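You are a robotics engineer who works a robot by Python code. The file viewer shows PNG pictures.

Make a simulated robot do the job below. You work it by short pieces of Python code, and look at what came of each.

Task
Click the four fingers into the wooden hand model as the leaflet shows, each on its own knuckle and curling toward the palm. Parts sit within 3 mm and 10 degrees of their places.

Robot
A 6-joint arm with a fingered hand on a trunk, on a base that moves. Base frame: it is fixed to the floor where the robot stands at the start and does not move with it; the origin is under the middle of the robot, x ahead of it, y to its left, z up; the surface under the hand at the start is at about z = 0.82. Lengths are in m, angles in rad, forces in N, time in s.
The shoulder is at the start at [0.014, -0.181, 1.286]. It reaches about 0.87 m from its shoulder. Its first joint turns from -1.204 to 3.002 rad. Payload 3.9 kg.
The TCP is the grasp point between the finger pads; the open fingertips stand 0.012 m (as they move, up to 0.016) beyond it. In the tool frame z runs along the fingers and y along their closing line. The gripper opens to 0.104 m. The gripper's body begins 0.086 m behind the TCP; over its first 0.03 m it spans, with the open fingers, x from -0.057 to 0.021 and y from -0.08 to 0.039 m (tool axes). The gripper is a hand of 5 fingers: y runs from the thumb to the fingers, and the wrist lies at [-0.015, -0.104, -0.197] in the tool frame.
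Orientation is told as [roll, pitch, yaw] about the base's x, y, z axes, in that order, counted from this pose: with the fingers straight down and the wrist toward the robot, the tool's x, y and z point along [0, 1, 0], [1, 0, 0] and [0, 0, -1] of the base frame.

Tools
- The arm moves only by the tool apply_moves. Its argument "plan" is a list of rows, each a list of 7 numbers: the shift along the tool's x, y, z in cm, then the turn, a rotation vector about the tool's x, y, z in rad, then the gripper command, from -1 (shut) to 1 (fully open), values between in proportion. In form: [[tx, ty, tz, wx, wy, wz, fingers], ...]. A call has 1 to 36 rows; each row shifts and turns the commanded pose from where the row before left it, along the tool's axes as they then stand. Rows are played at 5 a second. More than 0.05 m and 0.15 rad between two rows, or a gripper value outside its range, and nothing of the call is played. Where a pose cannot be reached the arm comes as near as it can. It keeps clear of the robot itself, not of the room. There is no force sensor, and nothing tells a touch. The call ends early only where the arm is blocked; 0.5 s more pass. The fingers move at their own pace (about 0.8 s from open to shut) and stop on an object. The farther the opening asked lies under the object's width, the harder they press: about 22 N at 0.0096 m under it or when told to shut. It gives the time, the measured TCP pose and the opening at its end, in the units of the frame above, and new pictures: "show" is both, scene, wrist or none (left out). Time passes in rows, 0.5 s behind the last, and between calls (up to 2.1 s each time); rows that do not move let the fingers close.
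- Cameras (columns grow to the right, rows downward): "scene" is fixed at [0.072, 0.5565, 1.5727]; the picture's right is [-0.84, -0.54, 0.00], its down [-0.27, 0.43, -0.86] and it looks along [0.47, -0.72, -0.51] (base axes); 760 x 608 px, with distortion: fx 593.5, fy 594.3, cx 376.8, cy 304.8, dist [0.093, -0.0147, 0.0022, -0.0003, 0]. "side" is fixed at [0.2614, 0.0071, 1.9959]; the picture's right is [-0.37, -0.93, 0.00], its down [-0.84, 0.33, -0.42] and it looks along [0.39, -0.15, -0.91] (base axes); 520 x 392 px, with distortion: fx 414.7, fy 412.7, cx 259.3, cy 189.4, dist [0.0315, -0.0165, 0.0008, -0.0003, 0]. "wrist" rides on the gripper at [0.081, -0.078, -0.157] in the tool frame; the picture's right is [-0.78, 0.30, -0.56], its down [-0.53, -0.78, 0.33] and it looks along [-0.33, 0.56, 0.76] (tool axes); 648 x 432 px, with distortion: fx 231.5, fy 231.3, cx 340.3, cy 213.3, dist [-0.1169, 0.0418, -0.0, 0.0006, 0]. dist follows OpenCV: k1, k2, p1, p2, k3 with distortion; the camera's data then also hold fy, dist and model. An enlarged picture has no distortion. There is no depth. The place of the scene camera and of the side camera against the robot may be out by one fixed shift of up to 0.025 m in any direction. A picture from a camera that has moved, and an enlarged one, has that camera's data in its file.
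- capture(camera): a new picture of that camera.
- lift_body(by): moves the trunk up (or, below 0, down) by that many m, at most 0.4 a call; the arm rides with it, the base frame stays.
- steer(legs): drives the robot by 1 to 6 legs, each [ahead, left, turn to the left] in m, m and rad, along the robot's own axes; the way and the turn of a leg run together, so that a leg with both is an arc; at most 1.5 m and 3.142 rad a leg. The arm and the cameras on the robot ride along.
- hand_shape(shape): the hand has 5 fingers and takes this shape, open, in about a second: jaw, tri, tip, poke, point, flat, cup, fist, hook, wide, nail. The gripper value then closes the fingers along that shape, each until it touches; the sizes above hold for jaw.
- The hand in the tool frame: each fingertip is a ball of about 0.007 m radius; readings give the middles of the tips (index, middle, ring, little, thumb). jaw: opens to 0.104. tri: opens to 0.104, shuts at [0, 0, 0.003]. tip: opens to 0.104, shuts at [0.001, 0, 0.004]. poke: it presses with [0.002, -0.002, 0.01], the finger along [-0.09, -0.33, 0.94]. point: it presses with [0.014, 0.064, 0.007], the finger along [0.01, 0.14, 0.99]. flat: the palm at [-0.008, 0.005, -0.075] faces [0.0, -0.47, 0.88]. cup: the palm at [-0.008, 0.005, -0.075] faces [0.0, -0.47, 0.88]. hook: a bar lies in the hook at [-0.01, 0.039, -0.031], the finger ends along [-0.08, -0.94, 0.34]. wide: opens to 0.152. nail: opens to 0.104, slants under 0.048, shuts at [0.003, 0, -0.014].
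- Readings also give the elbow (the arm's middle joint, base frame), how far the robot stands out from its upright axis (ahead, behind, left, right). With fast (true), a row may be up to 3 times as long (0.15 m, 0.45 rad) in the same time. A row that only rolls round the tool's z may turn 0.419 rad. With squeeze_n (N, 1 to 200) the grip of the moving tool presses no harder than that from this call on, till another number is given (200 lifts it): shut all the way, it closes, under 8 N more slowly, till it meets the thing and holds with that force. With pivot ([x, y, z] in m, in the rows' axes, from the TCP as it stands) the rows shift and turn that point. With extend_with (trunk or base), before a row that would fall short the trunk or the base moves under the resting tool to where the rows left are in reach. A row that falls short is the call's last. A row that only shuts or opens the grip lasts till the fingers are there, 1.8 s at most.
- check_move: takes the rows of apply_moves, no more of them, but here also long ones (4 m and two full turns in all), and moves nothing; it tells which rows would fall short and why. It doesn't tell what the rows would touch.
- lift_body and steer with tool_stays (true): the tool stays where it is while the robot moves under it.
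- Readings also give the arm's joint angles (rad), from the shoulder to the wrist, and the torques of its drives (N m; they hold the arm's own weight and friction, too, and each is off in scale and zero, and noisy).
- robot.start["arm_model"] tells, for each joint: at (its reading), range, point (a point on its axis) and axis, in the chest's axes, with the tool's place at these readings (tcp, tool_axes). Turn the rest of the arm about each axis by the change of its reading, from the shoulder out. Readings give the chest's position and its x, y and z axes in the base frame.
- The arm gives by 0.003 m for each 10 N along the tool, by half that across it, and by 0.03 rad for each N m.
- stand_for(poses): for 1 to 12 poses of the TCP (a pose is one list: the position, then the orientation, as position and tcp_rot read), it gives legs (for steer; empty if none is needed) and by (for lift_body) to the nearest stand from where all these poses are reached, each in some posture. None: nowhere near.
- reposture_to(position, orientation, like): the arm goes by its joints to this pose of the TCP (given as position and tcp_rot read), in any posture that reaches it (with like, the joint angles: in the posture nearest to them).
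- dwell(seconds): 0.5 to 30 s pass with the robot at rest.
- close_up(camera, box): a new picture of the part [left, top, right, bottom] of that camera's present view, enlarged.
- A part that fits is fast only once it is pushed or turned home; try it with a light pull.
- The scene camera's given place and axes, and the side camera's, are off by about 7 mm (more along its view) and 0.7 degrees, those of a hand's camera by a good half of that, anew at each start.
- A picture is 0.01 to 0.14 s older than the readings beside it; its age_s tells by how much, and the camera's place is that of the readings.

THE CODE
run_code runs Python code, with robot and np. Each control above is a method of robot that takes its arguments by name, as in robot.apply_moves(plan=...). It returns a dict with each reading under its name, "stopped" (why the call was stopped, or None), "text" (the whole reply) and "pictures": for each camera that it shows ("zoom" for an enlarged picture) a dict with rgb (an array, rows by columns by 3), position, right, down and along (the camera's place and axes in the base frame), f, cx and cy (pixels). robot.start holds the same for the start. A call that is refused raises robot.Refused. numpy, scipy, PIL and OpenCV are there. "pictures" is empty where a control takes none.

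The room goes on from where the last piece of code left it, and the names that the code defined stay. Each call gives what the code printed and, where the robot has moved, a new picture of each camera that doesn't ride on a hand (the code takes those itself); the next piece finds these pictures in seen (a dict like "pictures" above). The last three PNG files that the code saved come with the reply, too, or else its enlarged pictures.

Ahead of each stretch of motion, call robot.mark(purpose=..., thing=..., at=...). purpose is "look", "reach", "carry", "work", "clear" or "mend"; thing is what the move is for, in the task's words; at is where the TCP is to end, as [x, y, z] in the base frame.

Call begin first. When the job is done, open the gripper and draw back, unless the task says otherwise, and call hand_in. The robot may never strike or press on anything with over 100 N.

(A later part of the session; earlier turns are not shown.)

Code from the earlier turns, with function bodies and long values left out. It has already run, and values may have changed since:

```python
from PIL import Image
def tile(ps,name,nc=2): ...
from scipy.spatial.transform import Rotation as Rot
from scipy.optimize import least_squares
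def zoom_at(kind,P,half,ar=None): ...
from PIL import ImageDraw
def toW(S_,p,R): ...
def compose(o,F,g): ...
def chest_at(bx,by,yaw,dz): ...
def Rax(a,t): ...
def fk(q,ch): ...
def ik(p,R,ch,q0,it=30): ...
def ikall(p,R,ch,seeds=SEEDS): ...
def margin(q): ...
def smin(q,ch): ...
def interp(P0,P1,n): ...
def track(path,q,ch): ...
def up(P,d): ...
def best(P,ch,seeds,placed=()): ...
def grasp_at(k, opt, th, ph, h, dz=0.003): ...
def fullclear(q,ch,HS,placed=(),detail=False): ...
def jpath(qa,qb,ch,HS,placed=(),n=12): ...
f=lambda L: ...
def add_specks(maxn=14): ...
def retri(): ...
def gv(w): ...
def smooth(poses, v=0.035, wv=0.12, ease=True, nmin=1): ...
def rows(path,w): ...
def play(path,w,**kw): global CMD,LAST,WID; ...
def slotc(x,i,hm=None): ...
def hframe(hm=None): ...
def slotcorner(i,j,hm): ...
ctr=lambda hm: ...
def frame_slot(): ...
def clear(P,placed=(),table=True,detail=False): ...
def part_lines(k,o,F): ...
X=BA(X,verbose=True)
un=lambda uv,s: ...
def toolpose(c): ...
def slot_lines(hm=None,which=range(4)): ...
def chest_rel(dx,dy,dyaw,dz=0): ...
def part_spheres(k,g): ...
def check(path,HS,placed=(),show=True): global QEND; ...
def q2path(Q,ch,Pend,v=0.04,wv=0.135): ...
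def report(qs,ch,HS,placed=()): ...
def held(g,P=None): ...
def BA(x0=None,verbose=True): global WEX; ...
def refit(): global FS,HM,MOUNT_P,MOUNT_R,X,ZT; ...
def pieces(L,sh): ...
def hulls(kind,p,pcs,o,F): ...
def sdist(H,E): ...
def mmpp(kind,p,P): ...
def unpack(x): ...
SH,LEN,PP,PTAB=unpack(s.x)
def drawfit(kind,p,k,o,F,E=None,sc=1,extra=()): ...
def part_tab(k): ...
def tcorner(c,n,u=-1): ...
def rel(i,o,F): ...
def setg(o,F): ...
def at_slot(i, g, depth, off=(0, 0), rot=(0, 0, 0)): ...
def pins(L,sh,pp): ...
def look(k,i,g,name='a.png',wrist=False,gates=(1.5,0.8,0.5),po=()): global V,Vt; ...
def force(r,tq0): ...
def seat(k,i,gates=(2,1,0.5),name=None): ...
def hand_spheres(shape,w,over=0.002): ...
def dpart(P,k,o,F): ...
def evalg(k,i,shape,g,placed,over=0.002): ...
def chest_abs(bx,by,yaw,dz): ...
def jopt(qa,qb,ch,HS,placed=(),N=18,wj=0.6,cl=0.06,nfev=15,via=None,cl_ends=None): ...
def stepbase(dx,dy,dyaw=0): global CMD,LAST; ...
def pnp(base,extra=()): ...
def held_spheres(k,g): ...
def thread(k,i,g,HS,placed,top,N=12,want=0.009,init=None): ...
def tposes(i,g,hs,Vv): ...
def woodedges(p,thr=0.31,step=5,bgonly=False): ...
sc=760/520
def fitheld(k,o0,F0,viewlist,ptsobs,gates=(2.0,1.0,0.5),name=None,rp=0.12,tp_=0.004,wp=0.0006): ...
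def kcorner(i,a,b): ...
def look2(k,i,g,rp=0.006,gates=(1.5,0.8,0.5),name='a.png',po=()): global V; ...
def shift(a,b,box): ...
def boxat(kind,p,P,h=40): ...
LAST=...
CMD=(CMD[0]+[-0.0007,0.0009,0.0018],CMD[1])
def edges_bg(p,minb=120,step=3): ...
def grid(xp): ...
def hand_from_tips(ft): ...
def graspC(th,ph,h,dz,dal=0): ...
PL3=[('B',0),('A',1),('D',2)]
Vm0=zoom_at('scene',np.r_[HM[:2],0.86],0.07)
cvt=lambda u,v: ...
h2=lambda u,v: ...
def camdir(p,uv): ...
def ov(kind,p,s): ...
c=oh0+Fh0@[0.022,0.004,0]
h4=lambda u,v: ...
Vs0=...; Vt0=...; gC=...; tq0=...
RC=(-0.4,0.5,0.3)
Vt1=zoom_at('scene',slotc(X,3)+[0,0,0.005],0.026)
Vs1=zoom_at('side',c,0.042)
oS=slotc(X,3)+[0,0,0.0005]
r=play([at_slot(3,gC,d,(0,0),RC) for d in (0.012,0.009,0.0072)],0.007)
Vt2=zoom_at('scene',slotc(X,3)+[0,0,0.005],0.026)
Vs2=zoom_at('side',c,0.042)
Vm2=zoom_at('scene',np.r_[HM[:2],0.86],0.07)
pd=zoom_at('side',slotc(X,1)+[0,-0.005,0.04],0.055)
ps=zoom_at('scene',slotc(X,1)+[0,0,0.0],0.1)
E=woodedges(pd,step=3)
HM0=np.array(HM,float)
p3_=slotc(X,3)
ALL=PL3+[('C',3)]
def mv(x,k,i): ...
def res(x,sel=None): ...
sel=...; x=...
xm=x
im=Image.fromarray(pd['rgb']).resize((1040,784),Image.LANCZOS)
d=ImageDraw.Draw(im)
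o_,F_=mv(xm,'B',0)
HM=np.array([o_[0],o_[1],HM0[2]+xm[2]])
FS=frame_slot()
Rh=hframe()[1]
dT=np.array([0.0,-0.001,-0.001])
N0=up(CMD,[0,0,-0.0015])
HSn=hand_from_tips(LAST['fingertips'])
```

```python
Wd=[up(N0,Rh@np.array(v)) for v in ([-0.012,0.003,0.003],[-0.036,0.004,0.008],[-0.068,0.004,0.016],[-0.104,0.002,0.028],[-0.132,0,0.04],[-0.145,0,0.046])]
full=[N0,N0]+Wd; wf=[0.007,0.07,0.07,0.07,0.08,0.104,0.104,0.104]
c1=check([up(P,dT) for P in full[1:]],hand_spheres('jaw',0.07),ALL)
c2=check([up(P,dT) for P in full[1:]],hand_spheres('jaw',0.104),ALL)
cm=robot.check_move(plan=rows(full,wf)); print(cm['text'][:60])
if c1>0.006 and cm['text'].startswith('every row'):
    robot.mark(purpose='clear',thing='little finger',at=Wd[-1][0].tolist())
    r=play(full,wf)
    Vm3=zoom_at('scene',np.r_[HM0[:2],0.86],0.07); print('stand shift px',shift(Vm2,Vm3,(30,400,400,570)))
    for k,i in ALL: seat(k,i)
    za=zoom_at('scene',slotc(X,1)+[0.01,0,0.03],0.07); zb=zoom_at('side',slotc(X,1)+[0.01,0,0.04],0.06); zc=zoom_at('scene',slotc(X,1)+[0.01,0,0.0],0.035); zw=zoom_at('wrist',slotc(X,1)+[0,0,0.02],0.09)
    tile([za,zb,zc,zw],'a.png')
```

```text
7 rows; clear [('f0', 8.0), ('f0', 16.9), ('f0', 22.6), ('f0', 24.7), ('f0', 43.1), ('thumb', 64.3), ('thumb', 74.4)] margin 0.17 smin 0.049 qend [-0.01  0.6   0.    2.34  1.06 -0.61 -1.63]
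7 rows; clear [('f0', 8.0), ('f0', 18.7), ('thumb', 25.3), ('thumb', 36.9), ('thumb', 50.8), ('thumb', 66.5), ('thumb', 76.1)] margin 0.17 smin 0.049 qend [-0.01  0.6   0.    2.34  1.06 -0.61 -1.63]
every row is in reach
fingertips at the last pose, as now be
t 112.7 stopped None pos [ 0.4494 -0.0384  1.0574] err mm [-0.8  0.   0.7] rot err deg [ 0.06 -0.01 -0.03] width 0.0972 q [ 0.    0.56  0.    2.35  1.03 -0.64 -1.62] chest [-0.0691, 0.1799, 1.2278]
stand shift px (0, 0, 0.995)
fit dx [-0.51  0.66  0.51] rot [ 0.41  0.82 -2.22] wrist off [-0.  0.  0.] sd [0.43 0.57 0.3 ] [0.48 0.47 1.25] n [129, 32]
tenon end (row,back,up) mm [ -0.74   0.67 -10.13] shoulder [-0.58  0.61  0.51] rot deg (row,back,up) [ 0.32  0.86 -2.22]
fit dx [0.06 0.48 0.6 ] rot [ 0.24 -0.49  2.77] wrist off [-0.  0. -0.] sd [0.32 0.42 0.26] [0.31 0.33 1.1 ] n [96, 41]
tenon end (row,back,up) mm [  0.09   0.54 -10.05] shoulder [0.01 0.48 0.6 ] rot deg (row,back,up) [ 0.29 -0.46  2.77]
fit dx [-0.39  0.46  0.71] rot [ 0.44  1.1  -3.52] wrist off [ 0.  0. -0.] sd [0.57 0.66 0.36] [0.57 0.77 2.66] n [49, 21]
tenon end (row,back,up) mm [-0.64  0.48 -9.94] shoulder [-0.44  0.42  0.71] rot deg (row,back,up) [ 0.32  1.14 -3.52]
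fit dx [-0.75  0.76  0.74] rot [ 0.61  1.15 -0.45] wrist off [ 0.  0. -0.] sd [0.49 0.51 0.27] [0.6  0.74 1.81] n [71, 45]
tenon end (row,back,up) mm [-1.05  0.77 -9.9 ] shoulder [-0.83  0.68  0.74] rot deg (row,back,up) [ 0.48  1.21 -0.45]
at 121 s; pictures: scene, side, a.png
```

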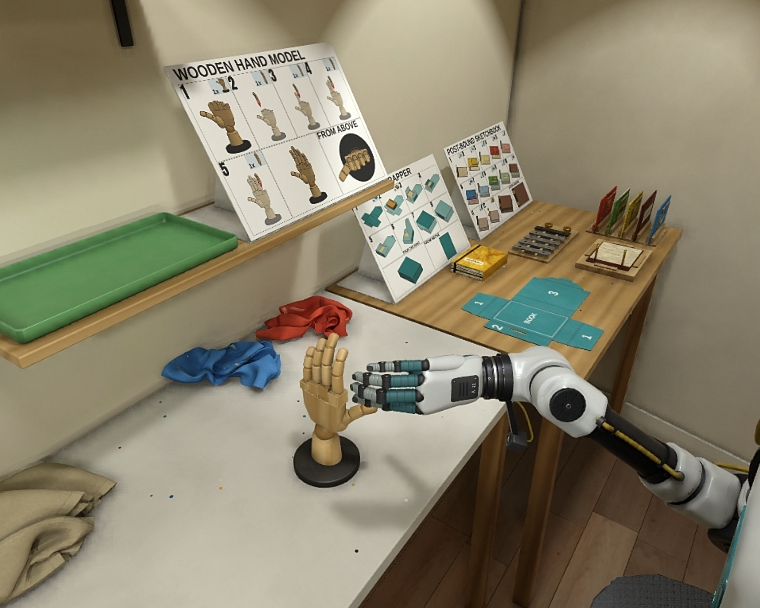

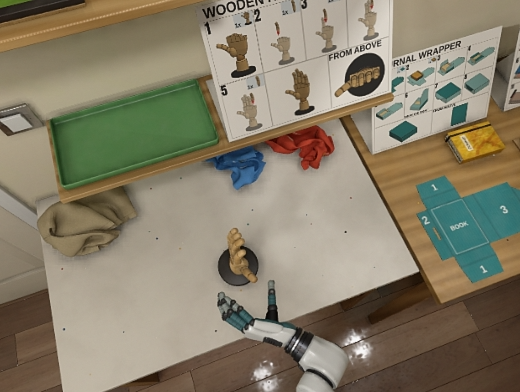

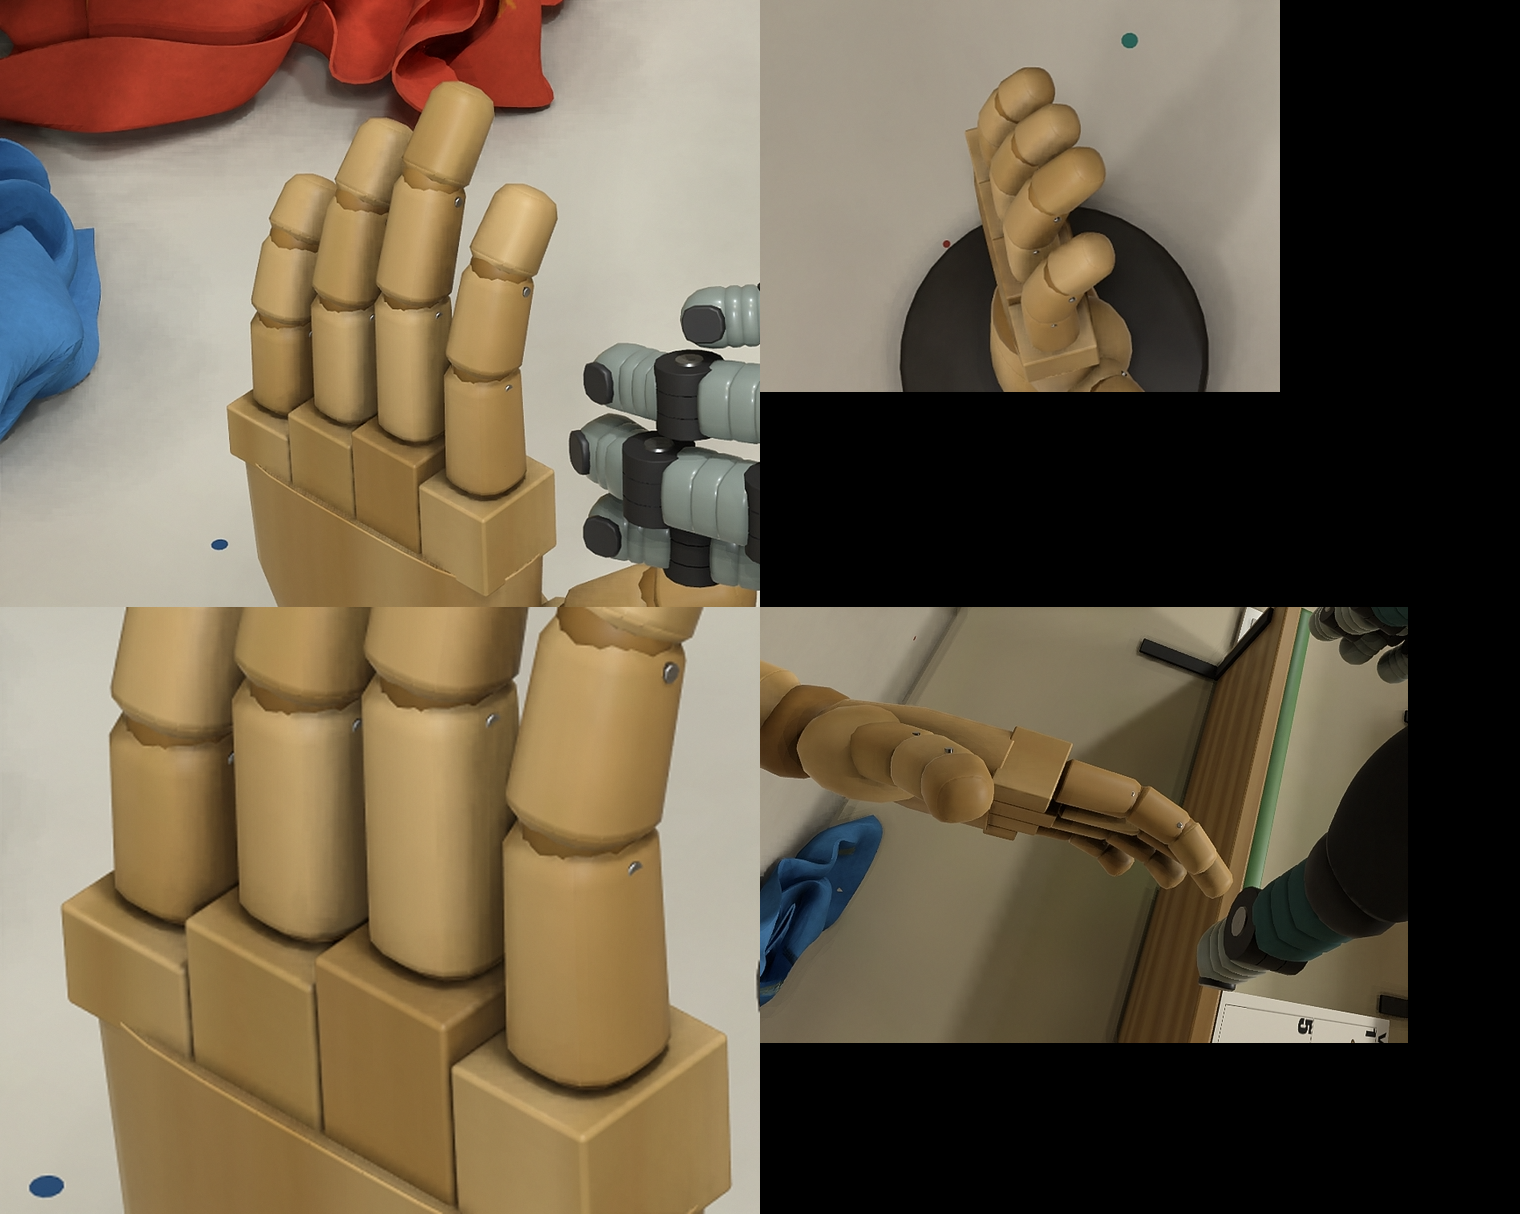

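```python
lf=robot.close_up(camera='scene',box=[270,115,390,211])['pictures']['zoom']
me=robot.close_up(camera='scene',box=[230,325,440,493])['pictures']['zoom']
now=robot.capture(camera='scene')['pictures']['scene']
tile([lf,me,robot.start['pictures']['scene'],now],'a.png')
print('clearance of open hand mm',{k:round(float(v)*1000) for k,v in clear(toW(hand_from_tips(LAST['fingertips']),*CMD),ALL,detail=True).items()})
```

```text
clearance of open hand mm {'table': 174, 'shelf': 294, 'knuck': 98, 'stand': 168, 'thumb': 78, 'f0': 82, 'f1': 103, 'f2': 122, 'f3': 144}
at 124 s; pictures: a.png
```

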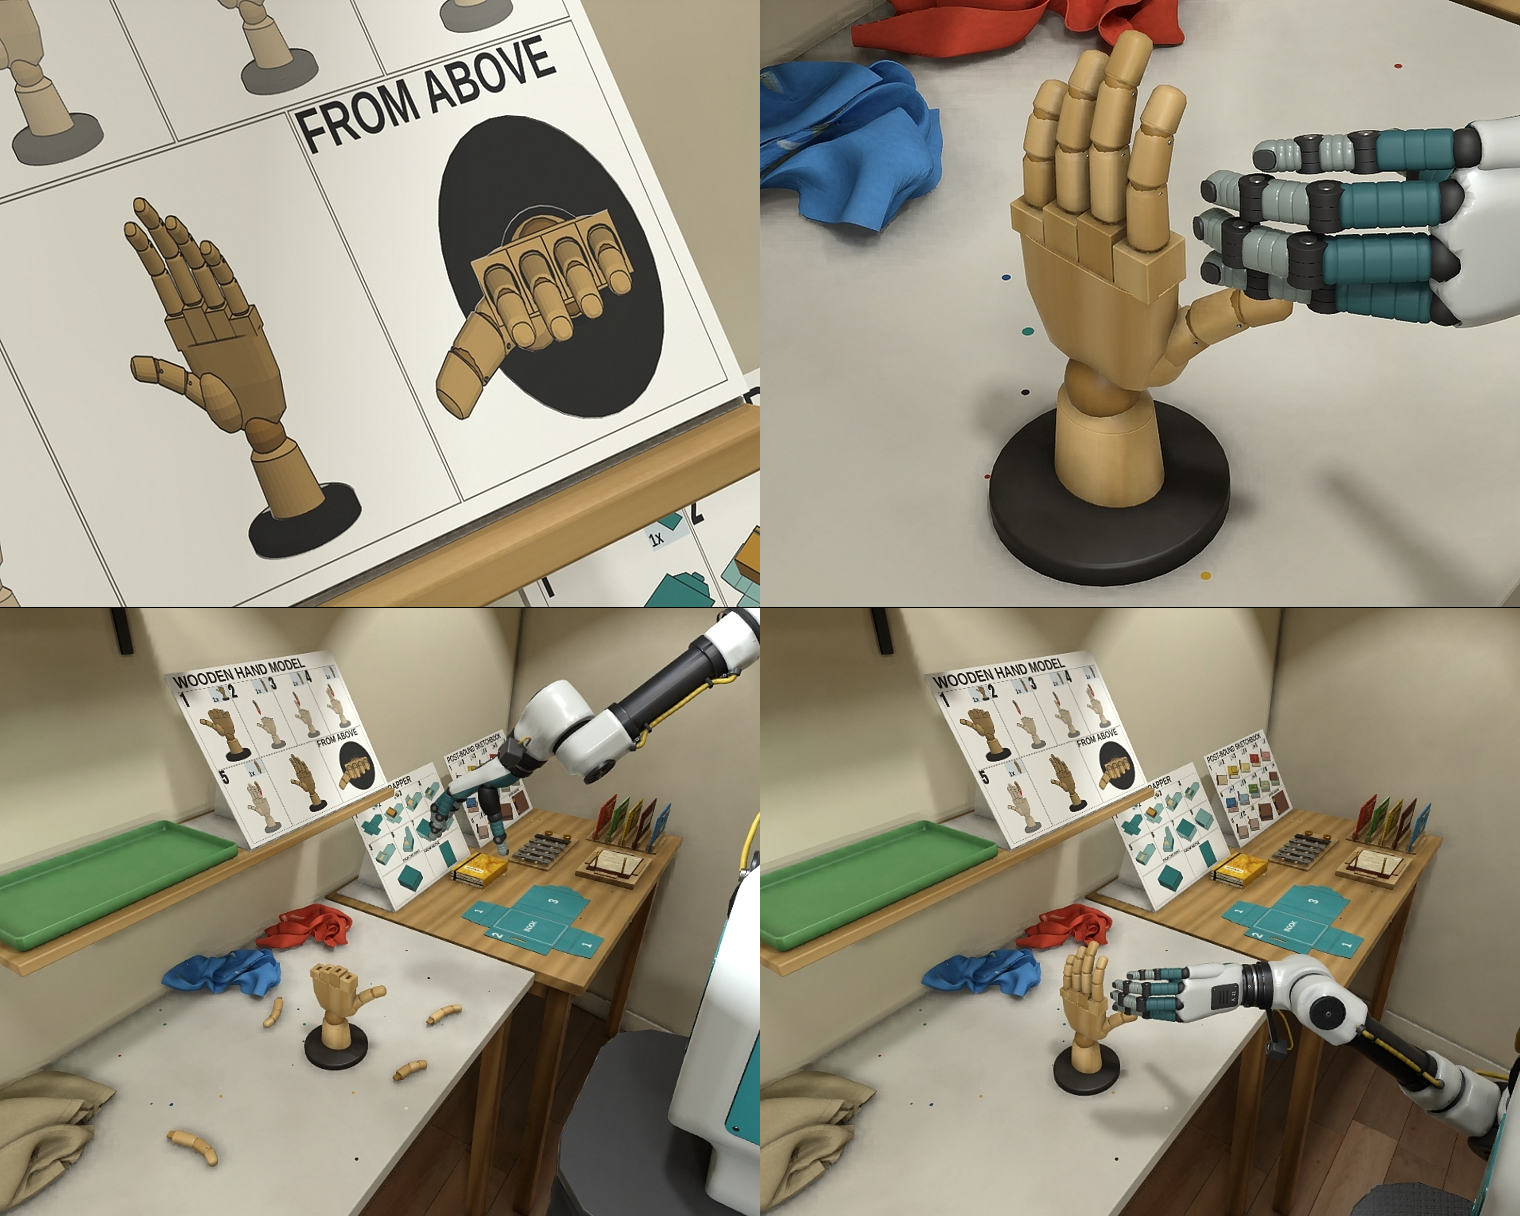

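Request:
hand_in()

```text
Handed in.
```

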